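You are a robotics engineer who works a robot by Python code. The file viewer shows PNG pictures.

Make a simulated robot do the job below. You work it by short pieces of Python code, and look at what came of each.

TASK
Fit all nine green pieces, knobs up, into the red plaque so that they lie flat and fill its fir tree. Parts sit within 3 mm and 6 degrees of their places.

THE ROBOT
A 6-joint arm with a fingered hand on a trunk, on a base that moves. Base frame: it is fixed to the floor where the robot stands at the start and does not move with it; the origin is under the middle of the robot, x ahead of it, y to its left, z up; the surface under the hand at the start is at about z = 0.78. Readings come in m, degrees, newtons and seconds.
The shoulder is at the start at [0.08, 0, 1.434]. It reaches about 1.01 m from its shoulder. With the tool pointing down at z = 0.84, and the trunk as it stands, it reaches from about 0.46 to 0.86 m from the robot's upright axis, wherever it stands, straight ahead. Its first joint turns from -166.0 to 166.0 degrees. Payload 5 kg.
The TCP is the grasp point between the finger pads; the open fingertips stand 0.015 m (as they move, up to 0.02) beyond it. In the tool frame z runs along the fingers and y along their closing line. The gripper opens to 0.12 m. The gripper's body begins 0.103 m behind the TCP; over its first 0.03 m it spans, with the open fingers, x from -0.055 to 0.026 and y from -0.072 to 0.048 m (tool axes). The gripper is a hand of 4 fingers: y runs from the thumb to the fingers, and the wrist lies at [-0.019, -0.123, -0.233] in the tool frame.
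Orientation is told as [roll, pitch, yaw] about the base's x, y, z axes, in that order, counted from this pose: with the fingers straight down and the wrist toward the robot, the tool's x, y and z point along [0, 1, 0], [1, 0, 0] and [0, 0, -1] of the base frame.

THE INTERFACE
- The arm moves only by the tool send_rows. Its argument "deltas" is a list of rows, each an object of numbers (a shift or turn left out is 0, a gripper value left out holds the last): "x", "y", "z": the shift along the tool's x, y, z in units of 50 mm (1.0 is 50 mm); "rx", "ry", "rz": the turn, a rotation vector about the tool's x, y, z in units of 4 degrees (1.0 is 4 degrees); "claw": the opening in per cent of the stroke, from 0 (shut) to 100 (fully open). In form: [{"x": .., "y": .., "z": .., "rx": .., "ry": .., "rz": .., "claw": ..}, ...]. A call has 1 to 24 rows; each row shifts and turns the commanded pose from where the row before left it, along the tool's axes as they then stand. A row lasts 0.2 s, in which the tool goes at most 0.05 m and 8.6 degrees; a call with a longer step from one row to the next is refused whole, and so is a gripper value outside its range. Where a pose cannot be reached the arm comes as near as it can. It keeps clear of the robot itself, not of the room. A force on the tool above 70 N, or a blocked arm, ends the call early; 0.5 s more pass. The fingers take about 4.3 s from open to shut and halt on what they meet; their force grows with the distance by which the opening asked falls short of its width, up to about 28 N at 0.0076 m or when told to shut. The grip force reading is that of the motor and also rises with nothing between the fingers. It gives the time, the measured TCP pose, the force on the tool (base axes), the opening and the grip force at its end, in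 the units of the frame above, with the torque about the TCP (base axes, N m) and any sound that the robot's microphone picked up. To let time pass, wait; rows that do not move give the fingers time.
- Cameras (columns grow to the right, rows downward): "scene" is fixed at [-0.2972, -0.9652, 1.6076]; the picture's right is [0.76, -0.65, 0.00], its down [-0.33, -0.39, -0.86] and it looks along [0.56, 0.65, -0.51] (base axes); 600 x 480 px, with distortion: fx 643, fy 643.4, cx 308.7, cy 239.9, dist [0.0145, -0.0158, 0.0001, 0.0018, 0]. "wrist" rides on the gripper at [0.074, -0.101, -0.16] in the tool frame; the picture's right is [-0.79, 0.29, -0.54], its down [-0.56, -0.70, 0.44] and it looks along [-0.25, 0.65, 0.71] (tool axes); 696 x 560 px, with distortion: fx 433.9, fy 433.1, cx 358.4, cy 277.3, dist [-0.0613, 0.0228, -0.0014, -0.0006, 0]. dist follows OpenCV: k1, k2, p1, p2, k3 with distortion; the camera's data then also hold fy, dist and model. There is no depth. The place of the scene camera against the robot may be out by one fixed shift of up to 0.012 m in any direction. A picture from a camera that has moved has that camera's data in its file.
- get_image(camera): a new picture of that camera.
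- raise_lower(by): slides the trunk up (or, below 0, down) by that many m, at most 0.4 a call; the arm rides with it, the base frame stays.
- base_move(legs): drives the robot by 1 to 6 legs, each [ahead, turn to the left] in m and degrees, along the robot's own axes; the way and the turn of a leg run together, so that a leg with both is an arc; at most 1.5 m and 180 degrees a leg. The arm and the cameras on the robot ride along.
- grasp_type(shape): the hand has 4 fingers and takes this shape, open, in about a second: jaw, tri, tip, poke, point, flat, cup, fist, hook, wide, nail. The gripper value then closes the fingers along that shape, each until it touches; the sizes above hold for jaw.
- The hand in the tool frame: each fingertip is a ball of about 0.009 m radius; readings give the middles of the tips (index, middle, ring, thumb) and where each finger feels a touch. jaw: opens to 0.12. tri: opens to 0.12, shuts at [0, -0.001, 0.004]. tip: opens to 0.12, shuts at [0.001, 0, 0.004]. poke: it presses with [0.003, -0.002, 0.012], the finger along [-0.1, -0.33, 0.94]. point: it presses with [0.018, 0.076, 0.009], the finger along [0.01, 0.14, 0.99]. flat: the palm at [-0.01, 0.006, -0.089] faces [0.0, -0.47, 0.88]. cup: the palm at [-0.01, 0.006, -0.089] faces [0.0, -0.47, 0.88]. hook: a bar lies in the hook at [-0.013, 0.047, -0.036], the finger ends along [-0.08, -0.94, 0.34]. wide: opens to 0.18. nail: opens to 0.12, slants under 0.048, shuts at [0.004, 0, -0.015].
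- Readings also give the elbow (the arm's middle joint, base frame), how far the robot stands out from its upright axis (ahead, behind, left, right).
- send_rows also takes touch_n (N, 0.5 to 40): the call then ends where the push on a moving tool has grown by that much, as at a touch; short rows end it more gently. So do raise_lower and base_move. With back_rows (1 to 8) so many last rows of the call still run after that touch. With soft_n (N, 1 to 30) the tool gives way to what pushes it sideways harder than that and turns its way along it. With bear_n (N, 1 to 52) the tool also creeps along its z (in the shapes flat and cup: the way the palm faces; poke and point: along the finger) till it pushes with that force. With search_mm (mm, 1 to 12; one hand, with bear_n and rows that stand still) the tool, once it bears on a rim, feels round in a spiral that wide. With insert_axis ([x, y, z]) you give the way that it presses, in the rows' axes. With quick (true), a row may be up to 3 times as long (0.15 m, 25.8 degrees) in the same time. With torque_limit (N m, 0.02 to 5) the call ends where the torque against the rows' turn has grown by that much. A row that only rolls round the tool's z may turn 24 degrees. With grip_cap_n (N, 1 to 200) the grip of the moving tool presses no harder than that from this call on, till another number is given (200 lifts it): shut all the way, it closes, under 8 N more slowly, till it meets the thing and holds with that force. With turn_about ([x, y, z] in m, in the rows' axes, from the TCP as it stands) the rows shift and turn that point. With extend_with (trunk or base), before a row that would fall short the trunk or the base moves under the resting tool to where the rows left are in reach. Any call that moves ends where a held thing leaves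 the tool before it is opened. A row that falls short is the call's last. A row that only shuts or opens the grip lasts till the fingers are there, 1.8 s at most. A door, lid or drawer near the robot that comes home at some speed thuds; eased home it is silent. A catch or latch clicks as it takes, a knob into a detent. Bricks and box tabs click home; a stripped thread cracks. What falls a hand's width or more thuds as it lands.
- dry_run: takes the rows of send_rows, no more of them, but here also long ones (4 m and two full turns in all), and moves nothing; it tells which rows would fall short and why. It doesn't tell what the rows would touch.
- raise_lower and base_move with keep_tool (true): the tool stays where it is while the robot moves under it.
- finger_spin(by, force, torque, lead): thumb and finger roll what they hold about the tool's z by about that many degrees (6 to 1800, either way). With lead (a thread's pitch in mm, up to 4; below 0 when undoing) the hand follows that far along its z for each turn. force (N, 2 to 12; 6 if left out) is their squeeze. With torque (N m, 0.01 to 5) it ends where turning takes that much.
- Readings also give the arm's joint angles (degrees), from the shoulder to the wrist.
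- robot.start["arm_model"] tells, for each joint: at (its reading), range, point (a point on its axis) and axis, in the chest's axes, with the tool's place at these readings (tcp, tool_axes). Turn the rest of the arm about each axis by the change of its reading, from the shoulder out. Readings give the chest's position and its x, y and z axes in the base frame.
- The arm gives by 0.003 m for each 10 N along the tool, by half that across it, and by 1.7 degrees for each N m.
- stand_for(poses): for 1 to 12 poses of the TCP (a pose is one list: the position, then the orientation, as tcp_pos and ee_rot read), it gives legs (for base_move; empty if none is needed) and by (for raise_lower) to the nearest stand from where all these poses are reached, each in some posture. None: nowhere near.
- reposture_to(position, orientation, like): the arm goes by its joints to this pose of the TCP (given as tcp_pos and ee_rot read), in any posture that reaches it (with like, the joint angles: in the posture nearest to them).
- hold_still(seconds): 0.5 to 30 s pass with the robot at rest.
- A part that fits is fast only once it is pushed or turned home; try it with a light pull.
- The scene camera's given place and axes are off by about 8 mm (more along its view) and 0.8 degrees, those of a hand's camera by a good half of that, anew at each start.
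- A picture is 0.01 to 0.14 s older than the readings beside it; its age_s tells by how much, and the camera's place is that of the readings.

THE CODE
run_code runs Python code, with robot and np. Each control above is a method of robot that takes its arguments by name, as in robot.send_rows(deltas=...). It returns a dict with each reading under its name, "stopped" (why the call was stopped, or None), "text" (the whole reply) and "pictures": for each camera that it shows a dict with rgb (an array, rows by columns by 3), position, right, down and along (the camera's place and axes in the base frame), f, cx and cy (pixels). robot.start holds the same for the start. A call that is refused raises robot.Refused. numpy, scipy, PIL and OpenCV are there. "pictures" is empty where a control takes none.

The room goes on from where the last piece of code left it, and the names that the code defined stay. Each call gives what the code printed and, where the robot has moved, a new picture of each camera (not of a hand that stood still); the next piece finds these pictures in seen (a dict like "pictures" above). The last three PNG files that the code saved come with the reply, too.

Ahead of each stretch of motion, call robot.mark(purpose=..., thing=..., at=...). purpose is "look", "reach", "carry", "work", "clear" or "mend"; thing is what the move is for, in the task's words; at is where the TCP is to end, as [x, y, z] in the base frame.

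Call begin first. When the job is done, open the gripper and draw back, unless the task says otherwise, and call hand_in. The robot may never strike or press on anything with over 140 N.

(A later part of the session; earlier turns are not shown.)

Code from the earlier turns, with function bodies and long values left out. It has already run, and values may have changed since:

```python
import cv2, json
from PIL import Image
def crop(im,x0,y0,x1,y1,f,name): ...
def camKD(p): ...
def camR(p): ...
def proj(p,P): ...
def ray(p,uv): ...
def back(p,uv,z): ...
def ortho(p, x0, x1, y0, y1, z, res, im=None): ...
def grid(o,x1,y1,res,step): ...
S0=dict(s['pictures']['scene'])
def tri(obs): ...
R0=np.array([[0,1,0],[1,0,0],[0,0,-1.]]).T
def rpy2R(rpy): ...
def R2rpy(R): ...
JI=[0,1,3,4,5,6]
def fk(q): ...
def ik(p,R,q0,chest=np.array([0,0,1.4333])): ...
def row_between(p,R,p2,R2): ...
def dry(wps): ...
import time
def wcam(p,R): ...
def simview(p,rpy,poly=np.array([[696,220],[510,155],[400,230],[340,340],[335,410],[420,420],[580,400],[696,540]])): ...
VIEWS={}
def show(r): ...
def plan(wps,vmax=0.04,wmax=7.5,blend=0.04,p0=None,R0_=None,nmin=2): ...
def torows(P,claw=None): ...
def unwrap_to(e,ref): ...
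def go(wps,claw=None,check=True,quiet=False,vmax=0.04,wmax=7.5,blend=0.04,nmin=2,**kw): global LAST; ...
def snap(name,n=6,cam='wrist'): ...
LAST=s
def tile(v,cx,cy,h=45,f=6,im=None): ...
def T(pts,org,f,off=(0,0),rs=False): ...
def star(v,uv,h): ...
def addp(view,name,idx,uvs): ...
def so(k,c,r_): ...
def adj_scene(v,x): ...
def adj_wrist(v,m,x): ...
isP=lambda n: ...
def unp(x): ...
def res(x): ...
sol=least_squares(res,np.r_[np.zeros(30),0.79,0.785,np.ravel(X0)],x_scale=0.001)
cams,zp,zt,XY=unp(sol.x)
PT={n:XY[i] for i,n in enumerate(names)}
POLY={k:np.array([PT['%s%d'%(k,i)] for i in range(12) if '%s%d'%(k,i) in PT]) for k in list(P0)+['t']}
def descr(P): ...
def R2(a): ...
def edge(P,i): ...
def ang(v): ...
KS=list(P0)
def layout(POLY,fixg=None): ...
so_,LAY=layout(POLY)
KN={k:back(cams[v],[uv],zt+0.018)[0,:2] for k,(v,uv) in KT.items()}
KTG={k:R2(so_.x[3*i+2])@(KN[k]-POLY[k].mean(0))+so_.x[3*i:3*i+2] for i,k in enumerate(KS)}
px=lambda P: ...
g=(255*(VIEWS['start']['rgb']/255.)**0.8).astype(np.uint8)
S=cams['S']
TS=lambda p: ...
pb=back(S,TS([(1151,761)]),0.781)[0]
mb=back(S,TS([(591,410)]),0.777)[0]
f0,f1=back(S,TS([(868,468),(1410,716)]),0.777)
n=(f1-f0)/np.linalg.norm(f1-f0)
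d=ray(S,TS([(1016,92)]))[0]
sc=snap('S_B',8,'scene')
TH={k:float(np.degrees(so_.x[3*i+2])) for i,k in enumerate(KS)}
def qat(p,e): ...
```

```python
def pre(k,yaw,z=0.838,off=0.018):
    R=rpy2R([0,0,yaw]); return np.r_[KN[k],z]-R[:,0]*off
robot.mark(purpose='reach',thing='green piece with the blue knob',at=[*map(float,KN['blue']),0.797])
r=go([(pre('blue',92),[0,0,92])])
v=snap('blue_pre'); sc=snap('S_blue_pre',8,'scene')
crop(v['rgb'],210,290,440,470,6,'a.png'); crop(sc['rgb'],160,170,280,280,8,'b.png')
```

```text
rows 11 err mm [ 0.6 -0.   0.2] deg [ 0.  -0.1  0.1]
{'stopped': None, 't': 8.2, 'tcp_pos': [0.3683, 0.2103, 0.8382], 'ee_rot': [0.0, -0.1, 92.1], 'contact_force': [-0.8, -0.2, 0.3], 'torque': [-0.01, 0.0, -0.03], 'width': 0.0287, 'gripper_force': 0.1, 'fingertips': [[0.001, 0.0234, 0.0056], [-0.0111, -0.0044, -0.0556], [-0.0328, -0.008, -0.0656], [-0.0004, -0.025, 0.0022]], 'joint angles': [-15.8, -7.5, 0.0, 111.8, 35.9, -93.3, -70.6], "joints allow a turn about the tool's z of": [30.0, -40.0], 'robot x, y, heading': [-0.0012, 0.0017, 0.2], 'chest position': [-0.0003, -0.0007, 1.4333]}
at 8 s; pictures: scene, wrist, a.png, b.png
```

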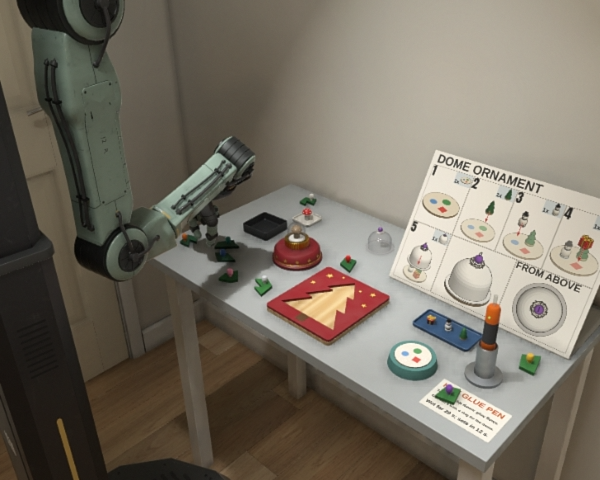

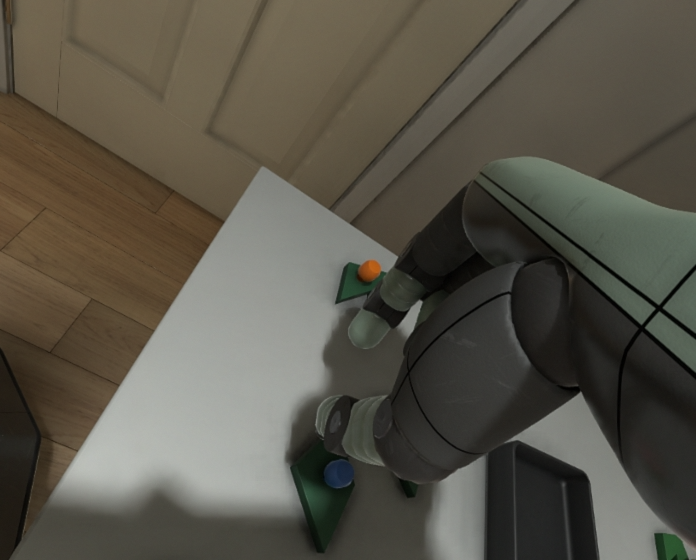

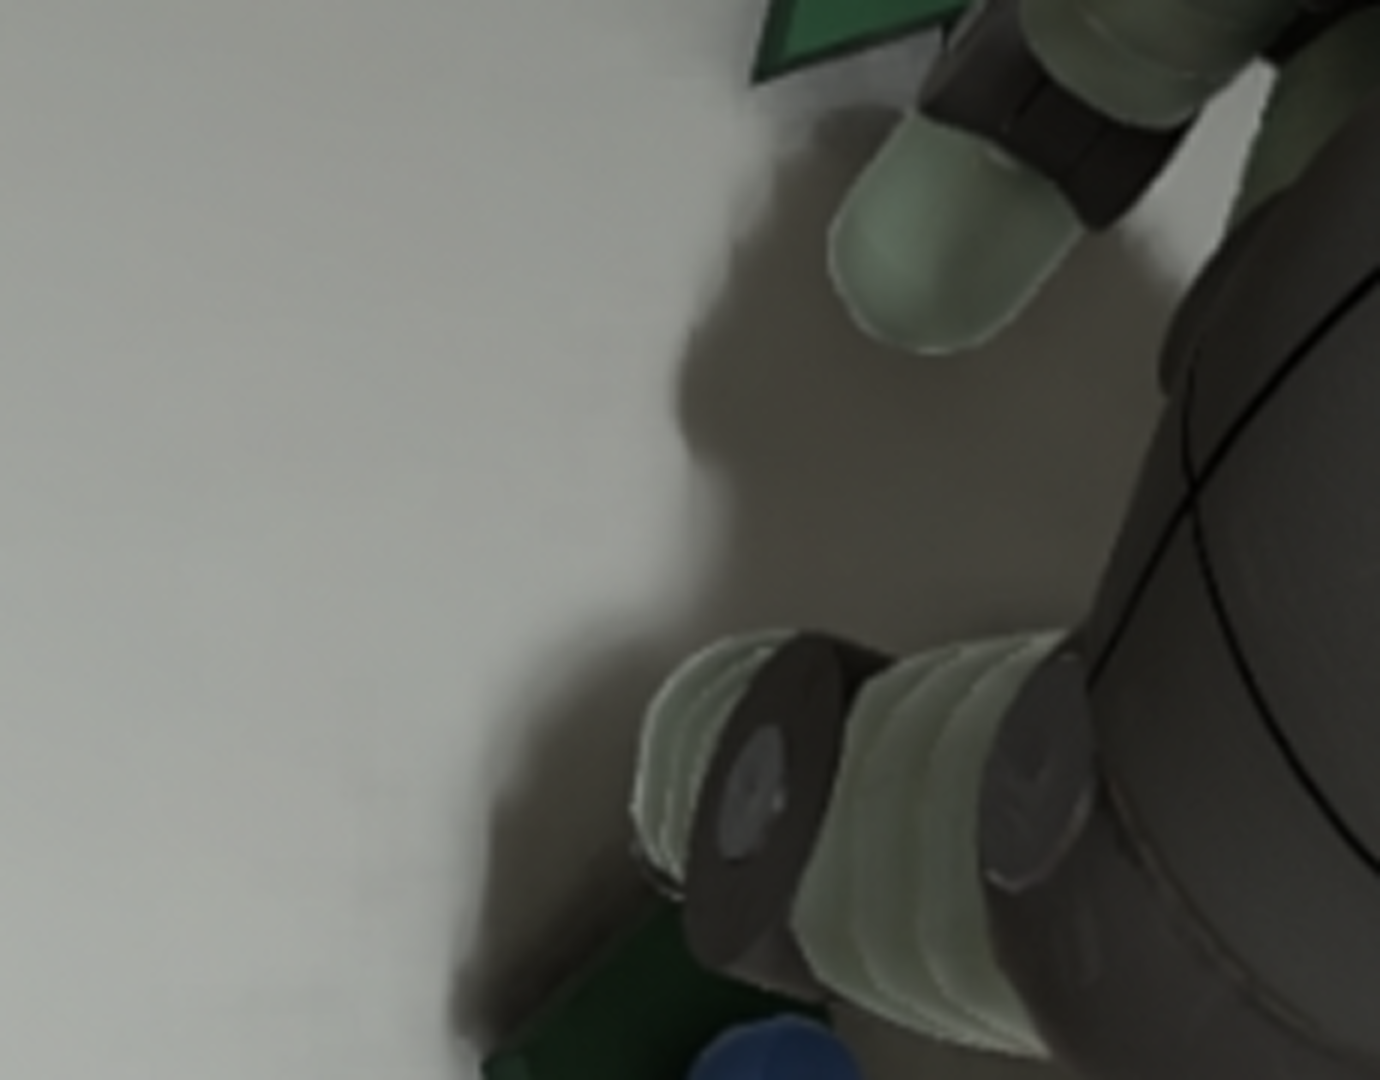

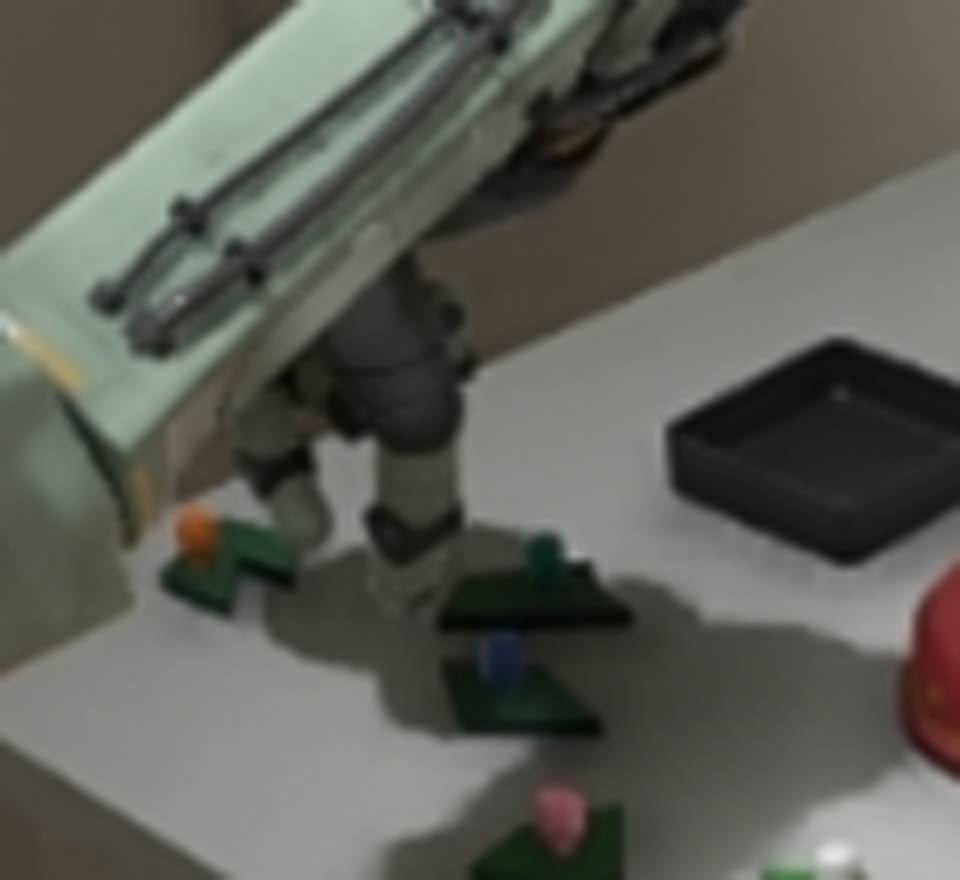

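```python
print(LAST['text'])
a=VIEWS['S_B']['rgb'];b=sc['rgb']
Image.fromarray(np.vstack([cv2.resize(x[185:420,160:560],None,fx=3.5,fy=3.5,interpolation=cv2.INTER_CUBIC) for x in(a,b)])).save('a.png')
c=adj_wrist(v,sol.x[6:12],np.zeros(6))
print('blue',back(c,[(341,474)],0.800),KN['blue'],'orange',back(c,[(373,268)],0.800),KN['orange'])
print(back(S,[(222.3,250.3)],0.8))
g=(255*(v['rgb']/255.)**0.6).astype(np.uint8)
Image.fromarray(np.hstack([tile(v,325,490,70,6,g),tile(v,365,285,35,12,g)])).save('b.png')
```

```text
t: 8.2
tcp_pos: [0.3683, 0.2103, 0.8382]
ee_rot: [0.0, -0.1, 92.1]
contact_force: [-0.8, -0.2, 0.3]
torque: [-0.01, 0.0, -0.03]
width: 0.0287
gripper_force: 0.1
shape: tip
fingertips: [[0.001, 0.0234, 0.0056], [-0.0111, -0.0044, -0.0556], [-0.0328, -0.008, -0.0656], [-0.0004, -0.025, 0.0022]]
joint angles: [-15.8, -7.5, 0.0, 111.8, 35.9, -93.3, -70.6]
elbow: [0.0645, -0.0054, 1.0234]
joints allow a turn about the tool's z of: [30.0, -40.0]
trunk travel left (down, up): [-0.713, 0.127]
robot x, y, heading: [-0.0012, 0.0017, 0.2]
stands out: [0.443, 0.296, 0.338, 0.338]
chest position: [-0.0003, -0.0007, 1.4333]
chest axes: [[1.0, 0.0, 0.0001], [0.0, 1.0, 0.0], [-0.0001, 0.0, 1.0]]
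blue [[0.39831066 0.17666117 0.8       ]] [0.34975964 0.20967505] orange [[0.37016986 0.30392178 0.8       ]] [0.36711274 0.30356148]
[[0.39391893 0.17211662 0.8       ]]
at 8 s; pictures: a.png, b.png
```

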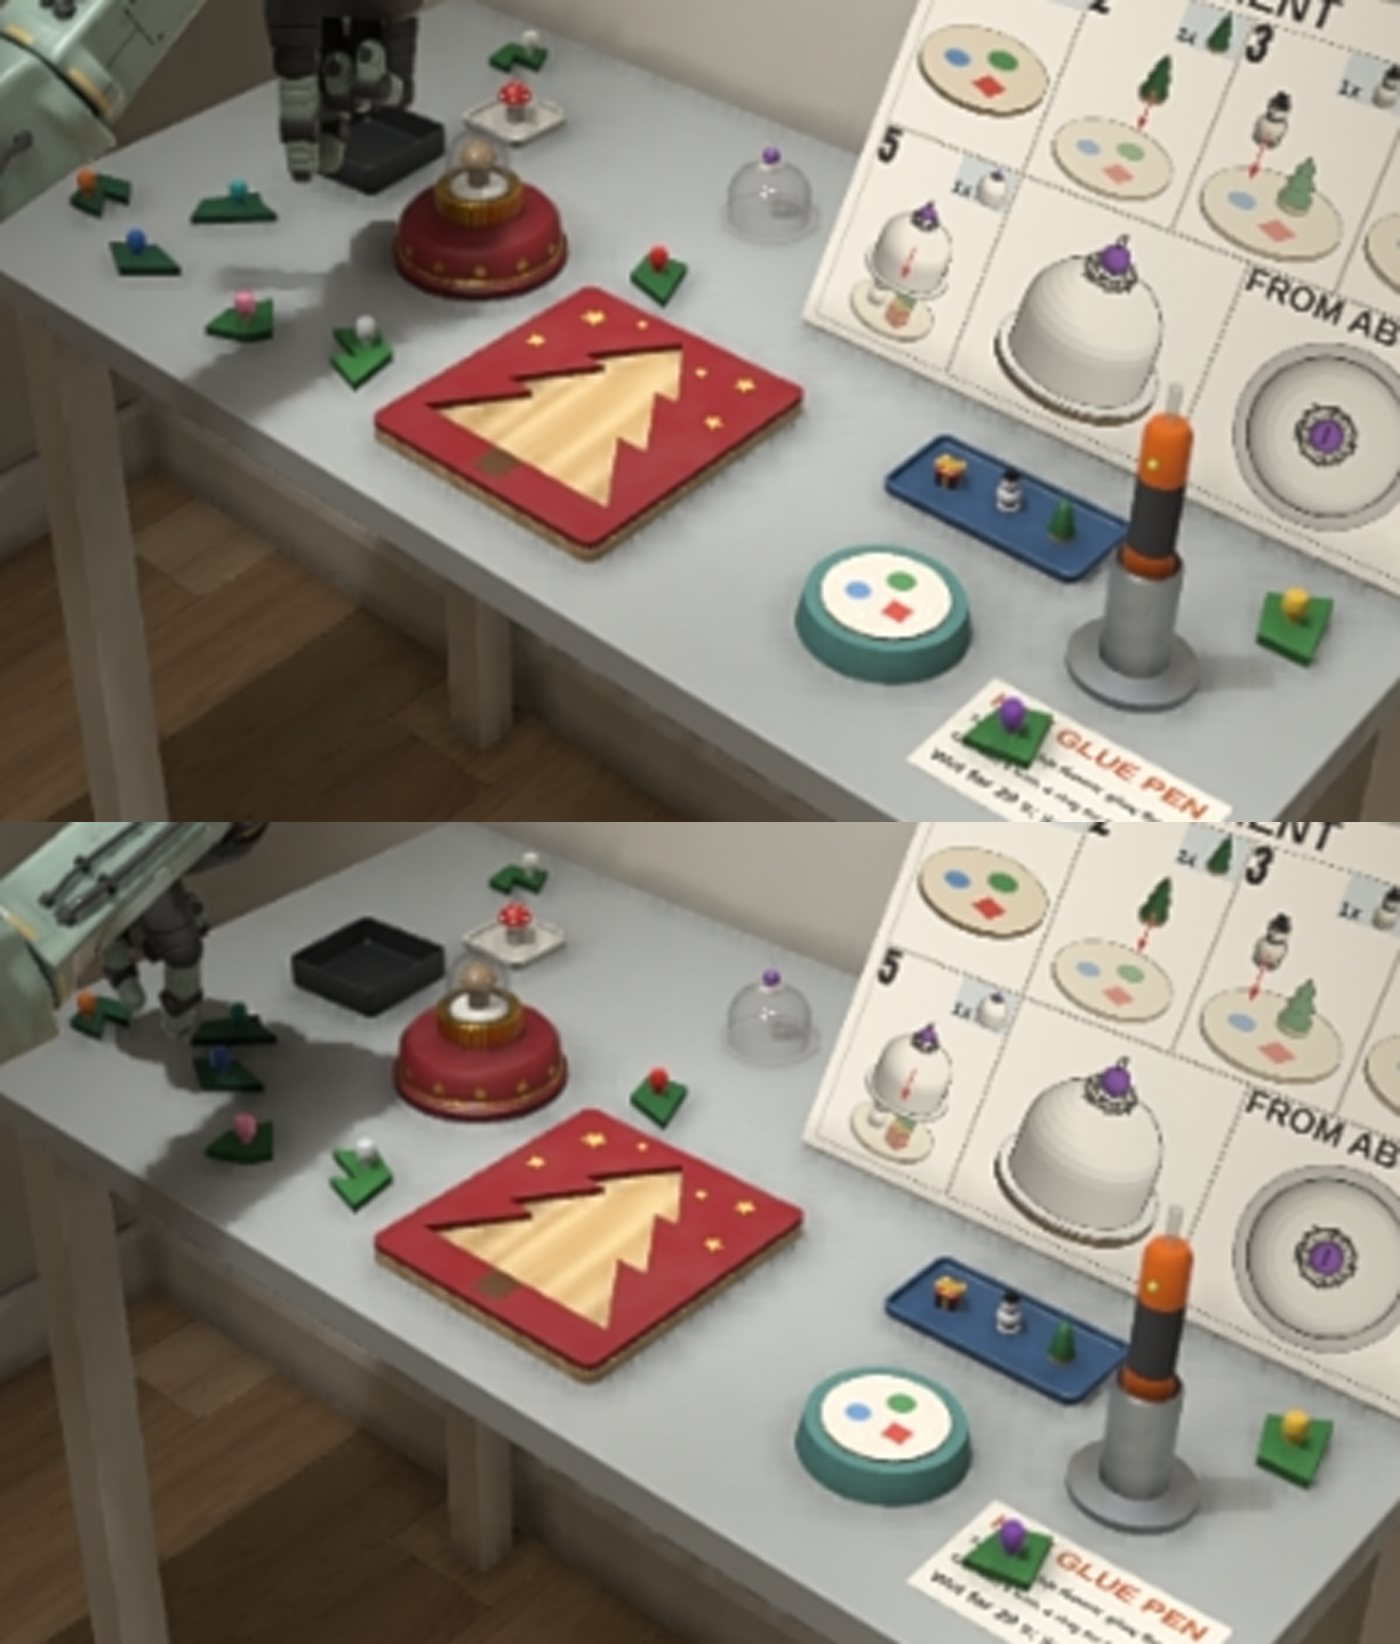

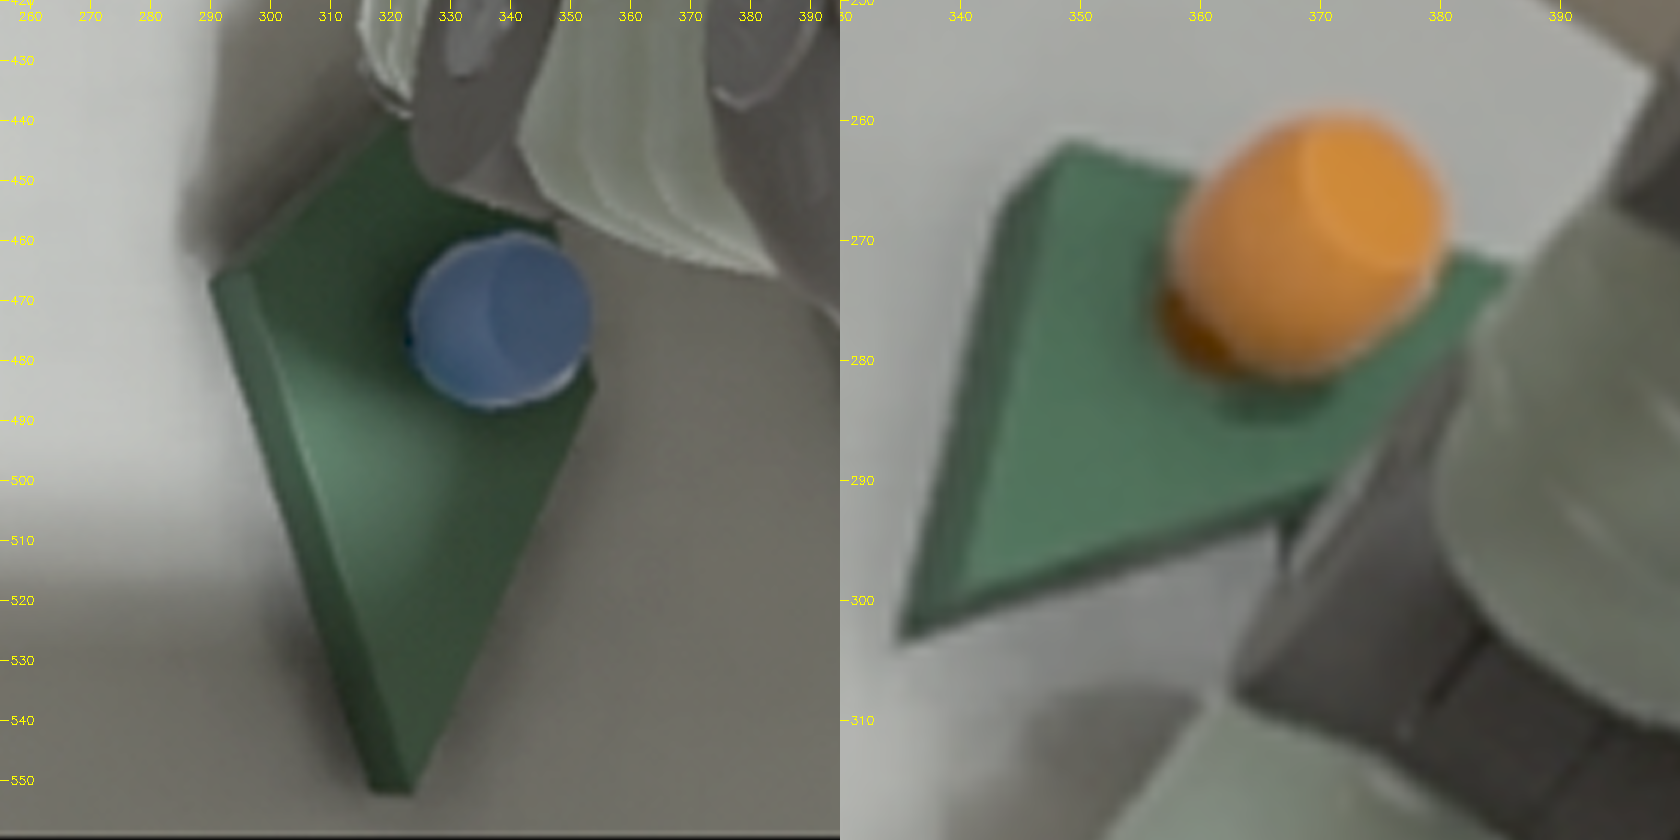

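```python
from scipy.special import erf
CTN=np.array([0.074,-0.101,-0.160])
for k,v in VIEWS.items():
    if k[0]=='S':continue
    R=rpy2R(v['rot']);Rc=rpy2R(v['cmd'][3:]);print(k,((v['position']-v['tcp']-R@CTN)*1e3).round(1),((v['position']-v['cmd'][:3]-Rc@CTN)*1e3).round(1),((v['tcp']-v['cmd'][:3])*1e3).round(1),v['rot']-v['cmd'][3:])
CRN=np.mean([camR(v)@rpy2R(v['rot']) for k,v in VIEWS.items() if k[0]!='S'],0);u_,_,vt_=np.linalg.svd(CRN);CRN=u_@vt_
open('fitlib.py','w').write('''
def addpar(n,x,sd,mu=None):
    PAR[n]=np.array(x,float).ravel();PRI[n]=((PAR[n] if mu is None else np.array(mu,float)).copy(),np.broadcast_to(np.array(sd,float),PAR[n].shape).copy())
def rv(x): return cv2.Rodrigues(np.asarray(x,float))[0]
def Rz(a): return np.array([[np.cos(a),-np.sin(a),0],[np.sin(a),np.cos(a),0],[0,0,1.]])
def toolpose(vn,P=None):
    P=PAR if P is None else P; v=VIEWS[vn];x=P['v:'+vn]
    return v['p0']+x[:3], rv(x[3:])@v['R0']
def campose(vn,P=None):
    P=PAR if P is None else P
    if vn[0]=='S':
        x=P['scene'];return S0['position']+x[:3],SR@rv(x[3:]).T
    p,R=toolpose(vn,P);m=P['mount']
    return p+R@(CTN+m[:3]), rv(m[3:])@CRN@R.T
def cam(vn):
    c=dict(VIEWS[vn]);p,M=campose(vn);c.update(position=p,right=M[0],down=M[1],along=M[2]);return c
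def regview(vn,sp=0.0005,sr=0.002):
    v=VIEWS[vn];v['Y']=v['rgb'].astype(float)@[0.299,0.587,0.114]
    if vn[0]!='S':
        Rp=camR(v).T@CRN; v['R0']=Rp; v['p0']=v['tcp'].copy()
        addpar('v:'+vn,np.zeros(6),[sp]*3+[sr]*3)
def camdeps(vn): return ['scene'] if vn[0]=='S' else ['mount','v:'+vn]
def objpose(st,vn,P=None):
    """origin on the top face (under the knob)"""
    P=PAR if P is None else P; k,mode=ST[st];z0,h,hf,hp=P['z'];x=P['p:'+st]
    if mode=='plaque': 
        R=Rz(x[2]);c=np.array([0.45,-0.135,0]);return c-R@c+np.r_[x[:2],z0+hp],R
    if mode=='table': return np.r_[x[:2],z0+h],Rz(x[2])
    if mode=='in': return np.r_[x[:2],z0+hf+h],Rz(x[2])
    if mode=='free': return x[:3],rv([x[3],x[4],0])@Rz(x[5])
    if mode=='held':
        p,R=toolpose(vn,P);Q=R@R0.T;return p+Q@x[:3],Q@rv([x[3],x[4],0])@Rz(x[5])
def thick(st,P):
    z0,h,hf,hp=P['z'];return hp-hf if ST[st][1]=='plaque' else h
def normpts(vn,uv):
    K,D=camKD(VIEWS[vn]);n=cv2.undistortPointsIter(np.asarray(uv,float).reshape(-1,1,2),K,D,None,None,(3,50,1e-10)).reshape(-1,2);return np.c_[n,np.ones(len(n))]
HS=np.linspace(0,1,41)
def knobprof(P):
    H,rt,rm,hm,rb,hb=P['knob'];hs=hb+(H-hb)*HS
    return hs,np.where(hs>hm,rm+(rt-rm)*((hs-hm)/(H-hm))**2,rm+(rb-rm)*((hs-hm)/(hb-hm))**2)
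def gres(g,P):
    vn,st=g['v'],g['st'];c,M=campose(vn,P);o,R=objpose(st,vn,P);f=VIEWS[vn]['f']
    if g['t']=='edge':
        sh=P['s:'+ST[st][0]].reshape(-1,2);z=-thick(st,P)*g['lev']
        a=(np.c_[sh[g['i']],z]@R.T+o-c)@M.T;b=(np.c_[sh[(g['i']+1)%len(sh)],z]@R.T+o-c)@M.T
        l=np.cross(a,b);return ((l*g['n']).sum(1)/np.hypot(l[:,0],l[:,1])*f+P['bias'][int(vn[0]=='S')]*g['pol'])/g['sd']
    if g['t']=='star':
        X=(np.c_[P['stars'].reshape(-1,2)[g['i']],np.zeros(len(g['i']))]@R.T+o-c)@M.T
        return ((X[:,:2]/X[:,2:]-g['n'][:,:2])*f).ravel()/g['sd']
    if g['t']=='knob':
        cc=R.T@(c-o);d=g['n']@M@R;hs,rs=knobprof(P)
        t=(hs[None]-cc[2])/d[:,2:3];X=cc[:2]+t[...,None]*d[:,None,:2];e=np.linalg.norm(X,axis=2)-rs
        return np.where(g['top'],e[:,-1],e.min(1))*f/np.linalg.norm(cc)/g['sd']
def gdeps(g):
    if g['t']=='fn': return g['deps']
    return camdeps(g['v'])+['z','p:'+g['st']]+{'edge':['s:'+ST[g['st']][0],'bias'],'star':['stars'],'knob':['knob']}[g['t']]
def gr(g,P): return g['f'](P) if g['t']=='fn' else gres(g,P)
def solve(free=None,its=5,verbose=False):
    global COV,IDX
    free=list(PAR) if free is None else free;IDX={};n=0
    for k in free: IDX[k]=np.arange(n,n+len(PAR[k]));n+=len(PAR[k])
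    for it in range(its):
        H=np.zeros((n,n));b=np.zeros(n)
        for k in free:
            mu,sd=PRI[k];i=IDX[k];H[i,i]+=1/sd**2;b[i]+=(PAR[k]-mu)/sd**2
        for g in G.values():
            dp=[k for k in gdeps(g) if k in IDX]
            if not dp: continue
            r=gr(g,PAR);J=[]
            for k in dp:
                for j in range(len(PAR[k])):
                    PAR[k][j]+=1e-6;J.append((gr(g,PAR)-r)/1e-6);PAR[k][j]-=1e-6
            J=np.array(J).T;w=1/(1+(r/(2.0 if it>1 else 8))**2);i=np.concatenate([IDX[k] for k in dp])
            H[np.ix_(i,i)]+=J.T@(J*w[:,None]);b[i]+=J.T@(w*r)
        dx=-np.linalg.solve(H,b)
        for k in free: PAR[k]+=dx[IDX[k]]
    COV=np.linalg.inv(H)
    if verbose:
        for k,g in G.items():
            if verbose is True or any(x in k for x in verbose):
                r=gr(g,PAR)*g.get('sd',1);print(k,len(r),'med %.2f max %.2f'%(np.median(abs(r)),abs(r).max()))
def sdv(k): return np.sqrt(np.diag(COV)[IDX[k]])
def knobhull(vn,st,grow=0.0):
    o,R=objpose(st,vn);hs,rs=knobprof(PAR);hs=np.r_[0,hs[::5]];rs=np.r_[0.0045,rs[::5]]+grow;a=np.linspace(0,2*np.pi,48,endpoint=False)
    X=np.stack([rs[:,None]*np.cos(a),rs[:,None]*np.sin(a),hs[:,None]+0*a],-1).reshape(-1,3)@R.T+o
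    return cv2.convexHull(proj(cam(vn),X).astype(np.float32))[:,0]
def prism(vn,st):
    o,R=objpose(st,vn);sh=PAR['s:'+ST[st][0]].reshape(-1,2)
    return np.c_[sh,np.zeros(len(sh))]@R.T+o,np.c_[sh,np.full(len(sh),-thick(st,PAR))]@R.T+o
def fillp(m,uv):
    if np.abs(uv).max()<3000: cv2.fillPoly(m,[np.round(uv).astype(np.int32)],1)
def handmask(vn):
    v=VIEWS[vn];m=np.zeros(v['Y'].shape,np.uint8)
    for hp in v.get('hand',[]): fillp(m,np.array(hp))
    return m
def occl(vn,st):
    v=VIEWS[vn];m=handmask(vn);c=cam(vn)
    for s2 in v['sts']:
        if ST[s2][1]=='plaque': continue
        fillp(m,knobhull(vn,s2,0.0005))
        if s2!=st and (ST[s2][1]=='held' or (ST[st][1]=='plaque')):
            t,b=[proj(c,x) for x in prism(vn,s2)];fillp(m,t);fillp(m,b)
            for i in range(len(t)): fillp(m,np.array([t[i-1],t[i],b[i],b[i-1]]))
    m[:2]=1;m[-2:]=1;m[:,:2]=1;m[:,-2:]=1
    return cv2.dilate(m,np.ones((3,3),np.uint8))
def Phi(x,sg): return 0.5*(1+erf(x/(sg*1.41421)))
def edges(vn,st,rng=2.5,skip=(),only=None):
    v=VIEWS[vn];Y=v['Y'];c=cam(vn);m=occl(vn,st);top,bot=prism(vn,st);n=len(top);hole=ST[st][1]=='plaque'
    seg=4 if vn[0]=='S' else 6; sg=0.7; out=[]
    for i in range(n):
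        if i in skip or (only is not None and i not in only): continue
        j=(i+1)%n;a,b=proj(c,top[[i,j]]);L=np.linalg.norm(b-a)
        if L<5 or L>1500: continue
        nw=np.cross(top[i]-bot[i],top[j]-top[i]);nw/=np.linalg.norm(nw)
        if hole: nw=-nw   # from the top face toward the free side
        vis=(c['position']-top[i])@nw>0
        mg=2 if vn[0]=='S' else 4
        ns=int((L-2*mg)//seg)
        for t in ((np.arange(ns)-(ns-1)/2)*seg+L/2)/L:
            X=top[i]+t*(top[j]-top[i]);p,p2,p3,pb=proj(c,[X,X+(top[j]-top[i])*0.01,X+nw*0.001,X+bot[i]-top[i]])
            e=(p2-p)/np.linalg.norm(p2-p);nn=np.array([-e[1],e[0]]);nn*=np.sign(nn@(p3-p))
            w=max(0,(pb-p)@nn) if vis else 0
            jobs=[(p,0,0,0),(pb,0,1,0)] if w>4.5 else [((p+pb)/2-nn*w/2,w,1,w)] if w>0.15 else [(p,0,0,0)]
            for q,ww,lev,sh in jobs:
                lo,hi=-2.6-rng*0.5,ww+2.6+rng*0.5
                if w>4.5:
                    if lev==0: hi=min(hi,w-1.5)
                    else: lo=max(lo,-w+1.5)
                h=int(max(hi,-lo)+seg);u0,v0=np.round(q).astype(int)
                yy,xx=np.mgrid[v0-h:v0+h+1,u0-h:u0+h+1];d=np.stack([xx,yy],-1)-q;s_=d@nn;sel=(abs(d@e)<=seg/2)&(s_>lo)&(s_<hi)
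                xs,ys,s_=xx[sel],yy[sel],s_[sel]
                if xs.min()<0 or ys.min()<0 or xs.max()>=Y.shape[1] or ys.max()>=Y.shape[0] or m[ys,xs].any(): continue
                val=Y[ys,xs];s0=np.arange(-rng,rng+.01,0.05);F1=Phi(s_[None]-s0[:,None],sg)
                if ww>0:
                    F2=Phi(s_[None]-s0[:,None]-ww,sg);Am=np.stack([1-F1,F1-F2,F2],-1);pr=np.array([-0.42,1,0])*0.8;N=Am.transpose(0,2,1)@Am+np.outer(pr,pr)
                else:
                    Am=np.stack([1-F1,F1],-1);pr=np.zeros(2);N=Am.transpose(0,2,1)@Am
                co=np.linalg.solve(N+1e-4*np.eye(N.shape[1]),(Am.transpose(0,2,1)@val)[...,None])[...,0]
                er=(((Am@co[...,None])[...,0]-val)**2).sum(1)+(co@pr)**2;k=er.argmin()
                if k in(0,len(s0)-1): continue
                con=co[k,-1]-co[k,-2];rms=np.sqrt(er[k]/len(val))
                if abs(con)<6 or rms>0.2*abs(con): continue
                if con<0 and not(w>4.5 and lev==0) and not v.get('anypol'): continue
                sd=np.sqrt(0.2**2+(2.5*rms/abs(con))**2+(2/abs(con))**2)
                out.append((i,lev,q+nn*(s0[k]+sh),sd,np.sign(con)*(-1 if hole else 1)))
    key=('e',vn,st);G.pop(key,None)
    if out:
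        uv=np.array([o[2] for o in out])
        G[key]=dict(t='edge',v=vn,st=st,i=np.array([o[0] for o in out]),lev=np.array([o[1] for o in out]),uv=uv,n=normpts(vn,uv),sd=np.array([o[3] for o in out]),pol=np.array([o[4] for o in out]))
    return len(out)
def knobedges(vn,st,rng=2.5):
    v=VIEWS[vn];im=v['rgb'].astype(np.float32);hull=knobhull(vn,st).astype(float);m=handmask(vn);m[:3]=1;m[-3:]=1;m[:,:3]=1;m[:,-3:]=1
    key=('k',vn,st);G.pop(key,None)
    if abs(hull).max()>2000: return 0
    o,R=objpose(st,vn);hs,rs=knobprof(PAR);a=np.linspace(0,2*np.pi,48,endpoint=False)
    rim=proj(cam(vn),np.c_[rs[-1]*np.cos(a),rs[-1]*np.sin(a),0*a+hs[-1]]@R.T+o);out=[]
    for top,C in((0,hull),(1,rim)):
        Cc=np.r_[C,C[:1]];sl=np.r_[0,np.cumsum(np.linalg.norm(np.diff(Cc,axis=0),axis=1))];at=lambda t:np.array([np.interp(t%sl[-1],sl,Cc[:,j]) for j in(0,1)])
        for t in np.arange(0,sl[-1],3.0):
            p=at(t);e=at(t+1.5)-at(t-1.5);e/=np.linalg.norm(e);nn=np.array([-e[1],e[0]])
            if top and cv2.pointPolygonTest(hull.astype(np.float32),(float(p[0]),float(p[1])),True)<4: continue
            s_=np.arange(-rng-0.7,rng+0.71,0.1);Q=(p+s_[:,None,None]*nn+np.array([-1,0,1.])[None,:,None]*e).astype(np.float32)
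            qi=np.round(Q).astype(int)
            if qi.min()<0 or qi[...,0].max()>=m.shape[1] or qi[...,1].max()>=m.shape[0] or m[qi[...,1],qi[...,0]].any(): continue
            pr=cv2.remap(im,Q[...,0],Q[...,1],cv2.INTER_CUBIC).mean(1);gd=np.linalg.norm(pr[14:]-pr[:-14],axis=1);k=gd.argmax()
            if k in(0,len(gd)-1) or gd[k]<5: continue
            out.append((p+nn*s_[k+7],top))
    if len(out)>4:
        uv=np.array([o[0] for o in out]);G[key]=dict(t='knob',v=vn,st=st,uv=uv,n=normpts(vn,uv),top=np.array([o[1] for o in out],bool),sd=0.7)
    return len(out)
SRAD=np.array([0.009,0.0045,0.0062,0.0045,0.0075,0.006])
def stars(vn,st):
    v=VIEWS[vn];c=cam(vn);m=occl(vn,st);o,R=objpose(st,vn);out=[];key=('s',vn,st);G.pop(key,None)
    for i,xy in enumerate(PAR['stars'].reshape(-1,2)):
        xy=xy.copy();ok=True
        for it in range(3):
            rr=SRAD[i]+(0.005 if vn[0]=='S' else 0.0022);g_=np.linspace(-rr,rr,61);X,Yy=np.meshgrid(g_,g_);rad=np.hypot(X,Yy)
            uv=proj(c,np.stack([X+xy[0],Yy+xy[1],0*X],-1)@R.T+o).astype(np.float32);qi=np.round(uv[rad<rr]).astype(int)
            if qi.min()<0 or qi[:,0].max()>=m.shape[1] or qi[:,1].max()>=m.shape[0] or m[qi[:,1],qi[:,0]].any(): ok=False;break
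            I=cv2.remap(v['Y'].astype(np.float32),uv[...,0],uv[...,1],cv2.INTER_CUBIC);ring=(rad<rr)&(rad>rr*0.88)
            co=np.linalg.lstsq(np.c_[np.ones(ring.sum()),X[ring],Yy[ring]],I[ring],rcond=None)[0] if it else [np.median(I[ring]),0,0]
            q=I/(co[0]+co[1]*X+co[2]*Yy)-1;mx=np.percentile(q[rad<rr],97)
            if mx<0.25: ok=False;break
            w=np.clip(q/mx-0.2,0,0.55)*(rad<rr);xy+=np.array([(w*X).sum(),(w*Yy).sum()])/w.sum()
        if ok: out.append((i,proj(c,R@np.r_[xy,0]+o)))
    if out:
        uv=np.array([o_[1] for o_ in out]);G[key]=dict(t='star',v=vn,st=st,i=np.array([o_[0] for o_ in out]),uv=uv,n=normpts(vn,uv),sd=0.15)
    return len(out)
def measure(vn,sts=None,rng=2.5):
    o={}
    for st in (VIEWS[vn]['sts'] if sts is None else sts):
        if ST[st][1]=='plaque': o[st]=(edges(vn,st,rng),stars(vn,st))
        else: o[st]=(edges(vn,st,rng,only=VIEWS[vn].get('only',{}).get(st)),knobedges(vn,st,rng) if vn[0]!='S' else 0)
    return o
def overlay(vn,cx,cy,h=60,f=6,gam=0.7,sts=None,lines=True):
    v=VIEWS[vn];c=cam(vn);cx,cy=int(cx),int(cy);o=tile(v,cx,cy,h,f,(255*(v['rgb']/255.)**gam).astype(np.uint8))
    tp=lambda uv:np.round((np.asarray(uv)-[cx-h,cy-h])*f*16).astype(np.int32)
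    for st in ((v['sts'] if sts is None else sts) if lines else []):
        t,b=prism(vn,st)
        for X,col in((b,(255,120,255)),(t,(0,255,255))):
            D=np.concatenate([np.linspace(X[i-1],X[i],6) for i in range(len(X))]);uv=proj(c,D)
            if abs(uv).max()<3000: cv2.polylines(o,[tp(uv)],True,col,1,cv2.LINE_AA,4)
        if ST[st][1]!='plaque':
            uv=knobhull(vn,st)
            if abs(uv).max()<3000: cv2.polylines(o,[tp(uv)],True,(255,255,255),1,cv2.LINE_AA,4)
        for t_ in 'eks':
            if (t_,vn,st) in G:
                for q in G[t_,vn,st]['uv']: cv2.circle(o,tuple(map(int,tp(q))),32,(255,0,0),-1,cv2.LINE_AA,4)
    return o
def at(vn,st): return proj(cam(vn),prism(vn,st)[0].mean(0))
''')
exec(open('fitlib.py').read())
PAR={};PRI={};ST={};G={};SR=camR(S0)
addpar('scene',sol.x[:6],[0.008]*3+[0.01]*3,np.zeros(6));addpar('mount',np.r_[0,0,0,sol.x[9:12]],[0.003]*3+[0.006]*3,np.zeros(6))
addpar('z',[0.7763,0.006,0.009,0.0145],[0.006,0.002,0.003,0.003]);addpar('bias',[0,0],0.15)
addpar('knob',[0.018,0.0052,0.007,0.011,0.0052,0.004],[0.003,0.001,0.001,0.002,0.001,0.002])
addpar('s:t',POLY['t'],0.01);addpar('stars',[PT['s%d'%i] for i in range(6)],0.01);addpar('p:plq',np.zeros(3),1e-6);ST['plq']=('t','plaque')
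for k in KS:
    addpar('s:'+k,LAY[k]-KTG[k],0.003);addpar('p:'+k+'0',np.r_[KN[k],-np.radians(TH[k])],[0.05,0.05,0.5]);ST[k+'0']=(k,'table')
for vn in('S','start','A','B','blue_pre','S_blue_pre'): regview(vn)
VIEWS['S']['sts']=['plq']+[k+'0' for k in KS]
VIEWS['start']['sts']=['red0'];VIEWS['A']['sts']=['plq','red0','grey0','purple0'];VIEWS['B']['sts']=['plq','white0','orange0','teal0','blue0','pink0','grey0']
HOPEN=np.array([[696,210],[545,154],[500,156],[476,168],[462,188],[410,236],[393,264],[381,280],[349,322],[346,336],[354,348],[368,351],[382,344],[394,330],[402,330],[401,358],[389,393],[360,396],[345,392],[326,395],[315,407],[313,428],[322,442],[325,454],[346,460],[382,468],[398,482],[430,487],[460,473],[510,437],[578,395],[610,450],[645,505],[696,548]])
for vn in('A','B','blue_pre'): VIEWS[vn]['hand']=[HOPEN]
c=cam('blue_pre');bp=back(c,T([(248,270),(597,383),(412,795)],(255,420),6),0.7823)[:,:2];print(bp-POLY['blue'][[3,1,2]])
addpar('p:blue1',np.r_[KN['blue']+(bp-POLY['blue'][[3,1,2]]).mean(0),PAR['p:blue0'][2]],[0.05,0.05,0.5]);ST['blue1']=('blue','table')
VIEWS['blue_pre']['sts']=['blue1','orange0'];VIEWS['S_blue_pre']['sts']=['blue1']
t0=time.time()
for rng in(4,2.5,1.5):
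    for vn in('S','start','A','B','blue_pre','S_blue_pre'): o=measure(vn,rng=rng if vn[0]!='S' else 1.5)
    solve(verbose=rng==1.5)
print(time.time()-t0)
def rep(ks=('mount','z','knob','bias')):
    for k in ks: print(k,(PAR[k]*1e3).round(2),'+-',(sdv(k)*1e3).round(2))
rep(('mount','scene','z','knob','bias','p:blue1','v:A','v:B','v:blue_pre'))
t=[overlay(vn,*at(vn,st),h=h,f=540//(2*h)) for vn,st,h in[('blue_pre','blue1',90),('blue_pre','orange0',45),('B','orange0',45),('B','grey0',54),('A','red0',45),('A','plq',135)]]
Image.fromarray(np.vstack([np.hstack(t[:3]),np.hstack(t[3:])])).save('a.png')
```

```text
start [ 0.9 -1.6 -0.4] [ 0.9 -1.8 -0.3] [-0.3  0.1 -0.2] [0.1 0.1 0. ]
A [ 1.8 -1.8  0.1] [ 0.6 -1.   0. ] [-0.9  1.1 -0.2] [ 0.1 -0.1  0. ]
B [-0.6 -0.8  0.8] [ 0.1 -0.2  1.1] [0.2 0.  0.2] [-0.1  0.3  0.2]
blue_pre [ 1.3 -0.1 -0.1] [ 2.1 -0.5 -0.1] [ 0.6 -0.   0.2] [ 0.  -0.1  0.1]
[[ 0.04899218 -0.02985339]
 [ 0.04838726 -0.03098614]
 [ 0.04791849 -0.03083159]]
('e', 'S', 'plq') 38 med 0.07 max 0.26
('s', 'S', 'plq') 12 med 0.04 max 0.15
('e', 'S', 'orange0') 1 med 0.01 max 0.01
('e', 'S', 'teal0') 4 med 0.02 max 0.14
('e', 'S', 'blue0') 2 med 0.07 max 0.13
('e', 'S', 'pink0') 2 med 0.05 max 0.10
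('e', 'S', 'grey0') 3 med 0.02 max 0.06
('e', 'S', 'red0') 1 med 0.27 max 0.27
('e', 'S', 'yellow0') 9 med 0.01 max 0.38
('e', 'S', 'purple0') 6 med 0.11 max 0.26
('e', 'start', 'red0') 10 med 0.10 max 0.44
('e', 'A', 'plq') 122 med 0.05 max 0.81
('s', 'A', 'plq') 8 med 0.02 max 0.08
('e', 'A', 'red0') 24 med 0.05 max 0.11
('k', 'A', 'red0') 22 med 0.21 max 0.78
('e', 'A', 'grey0') 16 med 0.01 max 0.15
('k', 'A', 'grey0') 6 med 0.06 max 0.68
('e', 'A', 'purple0') 6 med 0.09 max 0.37
('e', 'B', 'plq') 62 med 0.07 max 0.73
('s', 'B', 'plq') 4 med 0.02 max 0.17
('e', 'B', 'white0') 10 med 0.01 max 0.06
('k', 'B', 'white0') 16 med 0.30 max 1.07
('e', 'B', 'orange0') 25 med 0.02 max 0.11
('k', 'B', 'orange0') 28 med 0.11 max 1.78
('e', 'B', 'teal0') 22 med 0.02 max 0.07
('k', 'B', 'teal0') 23 med 0.20 max 1.25
('e', 'B', 'blue0') 31 med 0.04 max 0.12
('k', 'B', 'blue0') 29 med 0.20 max 0.47
('e', 'B', 'pink0') 21 med 0.07 max 0.25
('k', 'B', 'pink0') 19 med 0.48 max 1.25
('e', 'B', 'grey0') 21 med 0.04 max 0.12
('e', 'blue_pre', 'blue1') 37 med 0.10 max 1.30
('k', 'blue_pre', 'blue1') 27 med 0.18 max 0.58
('e', 'blue_pre', 'orange0') 8 med 0.03 max 0.08
('k', 'blue_pre', 'orange0') 21 med 0.14 max 0.67
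('e', 'S_blue_pre', 'blue1') 2 med 0.04 max 0.06
2.950457811355591
mount [ 1.67 -0.73 -3.17  0.46 -2.98  0.25] +- [0.92 0.96 1.53 2.52 2.04 2.03]
scene [ 2.66 -0.38 -4.72 16.09  8.26 -1.97] +- [3.43 3.45 3.38 1.7  1.79 2.45]
z [778.08   7.35   9.57  15.41] +- [2.09 0.22 0.24 0.28]
knob [18.14  5.07  6.65 13.01  4.51  2.33] +- [0.37 0.08 0.07 0.71 0.51 1.13]
bias [ -62.9  -109.77] +- [79.67 52.19]
p:blue1 [397.33 178.96 726.92] +- [ 0.82  1.01 56.12]
v:A [ 0.48 -0.02  0.04 -0.32 -1.92  0.08] +- [0.43 0.44 0.42 1.59 1.79 1.47]
v:B [-0.45  0.09 -0.1   0.17  1.67 -1.01] +- [0.37 0.44 0.41 1.69 1.69 1.4 ]
v:blue_pre [ 0.08 -0.01  0.04  0.19 -0.61 -0.03] +- [0.47 0.48 0.45 1.91 1.95 1.87]
at 8 s; pictures: a.png
```

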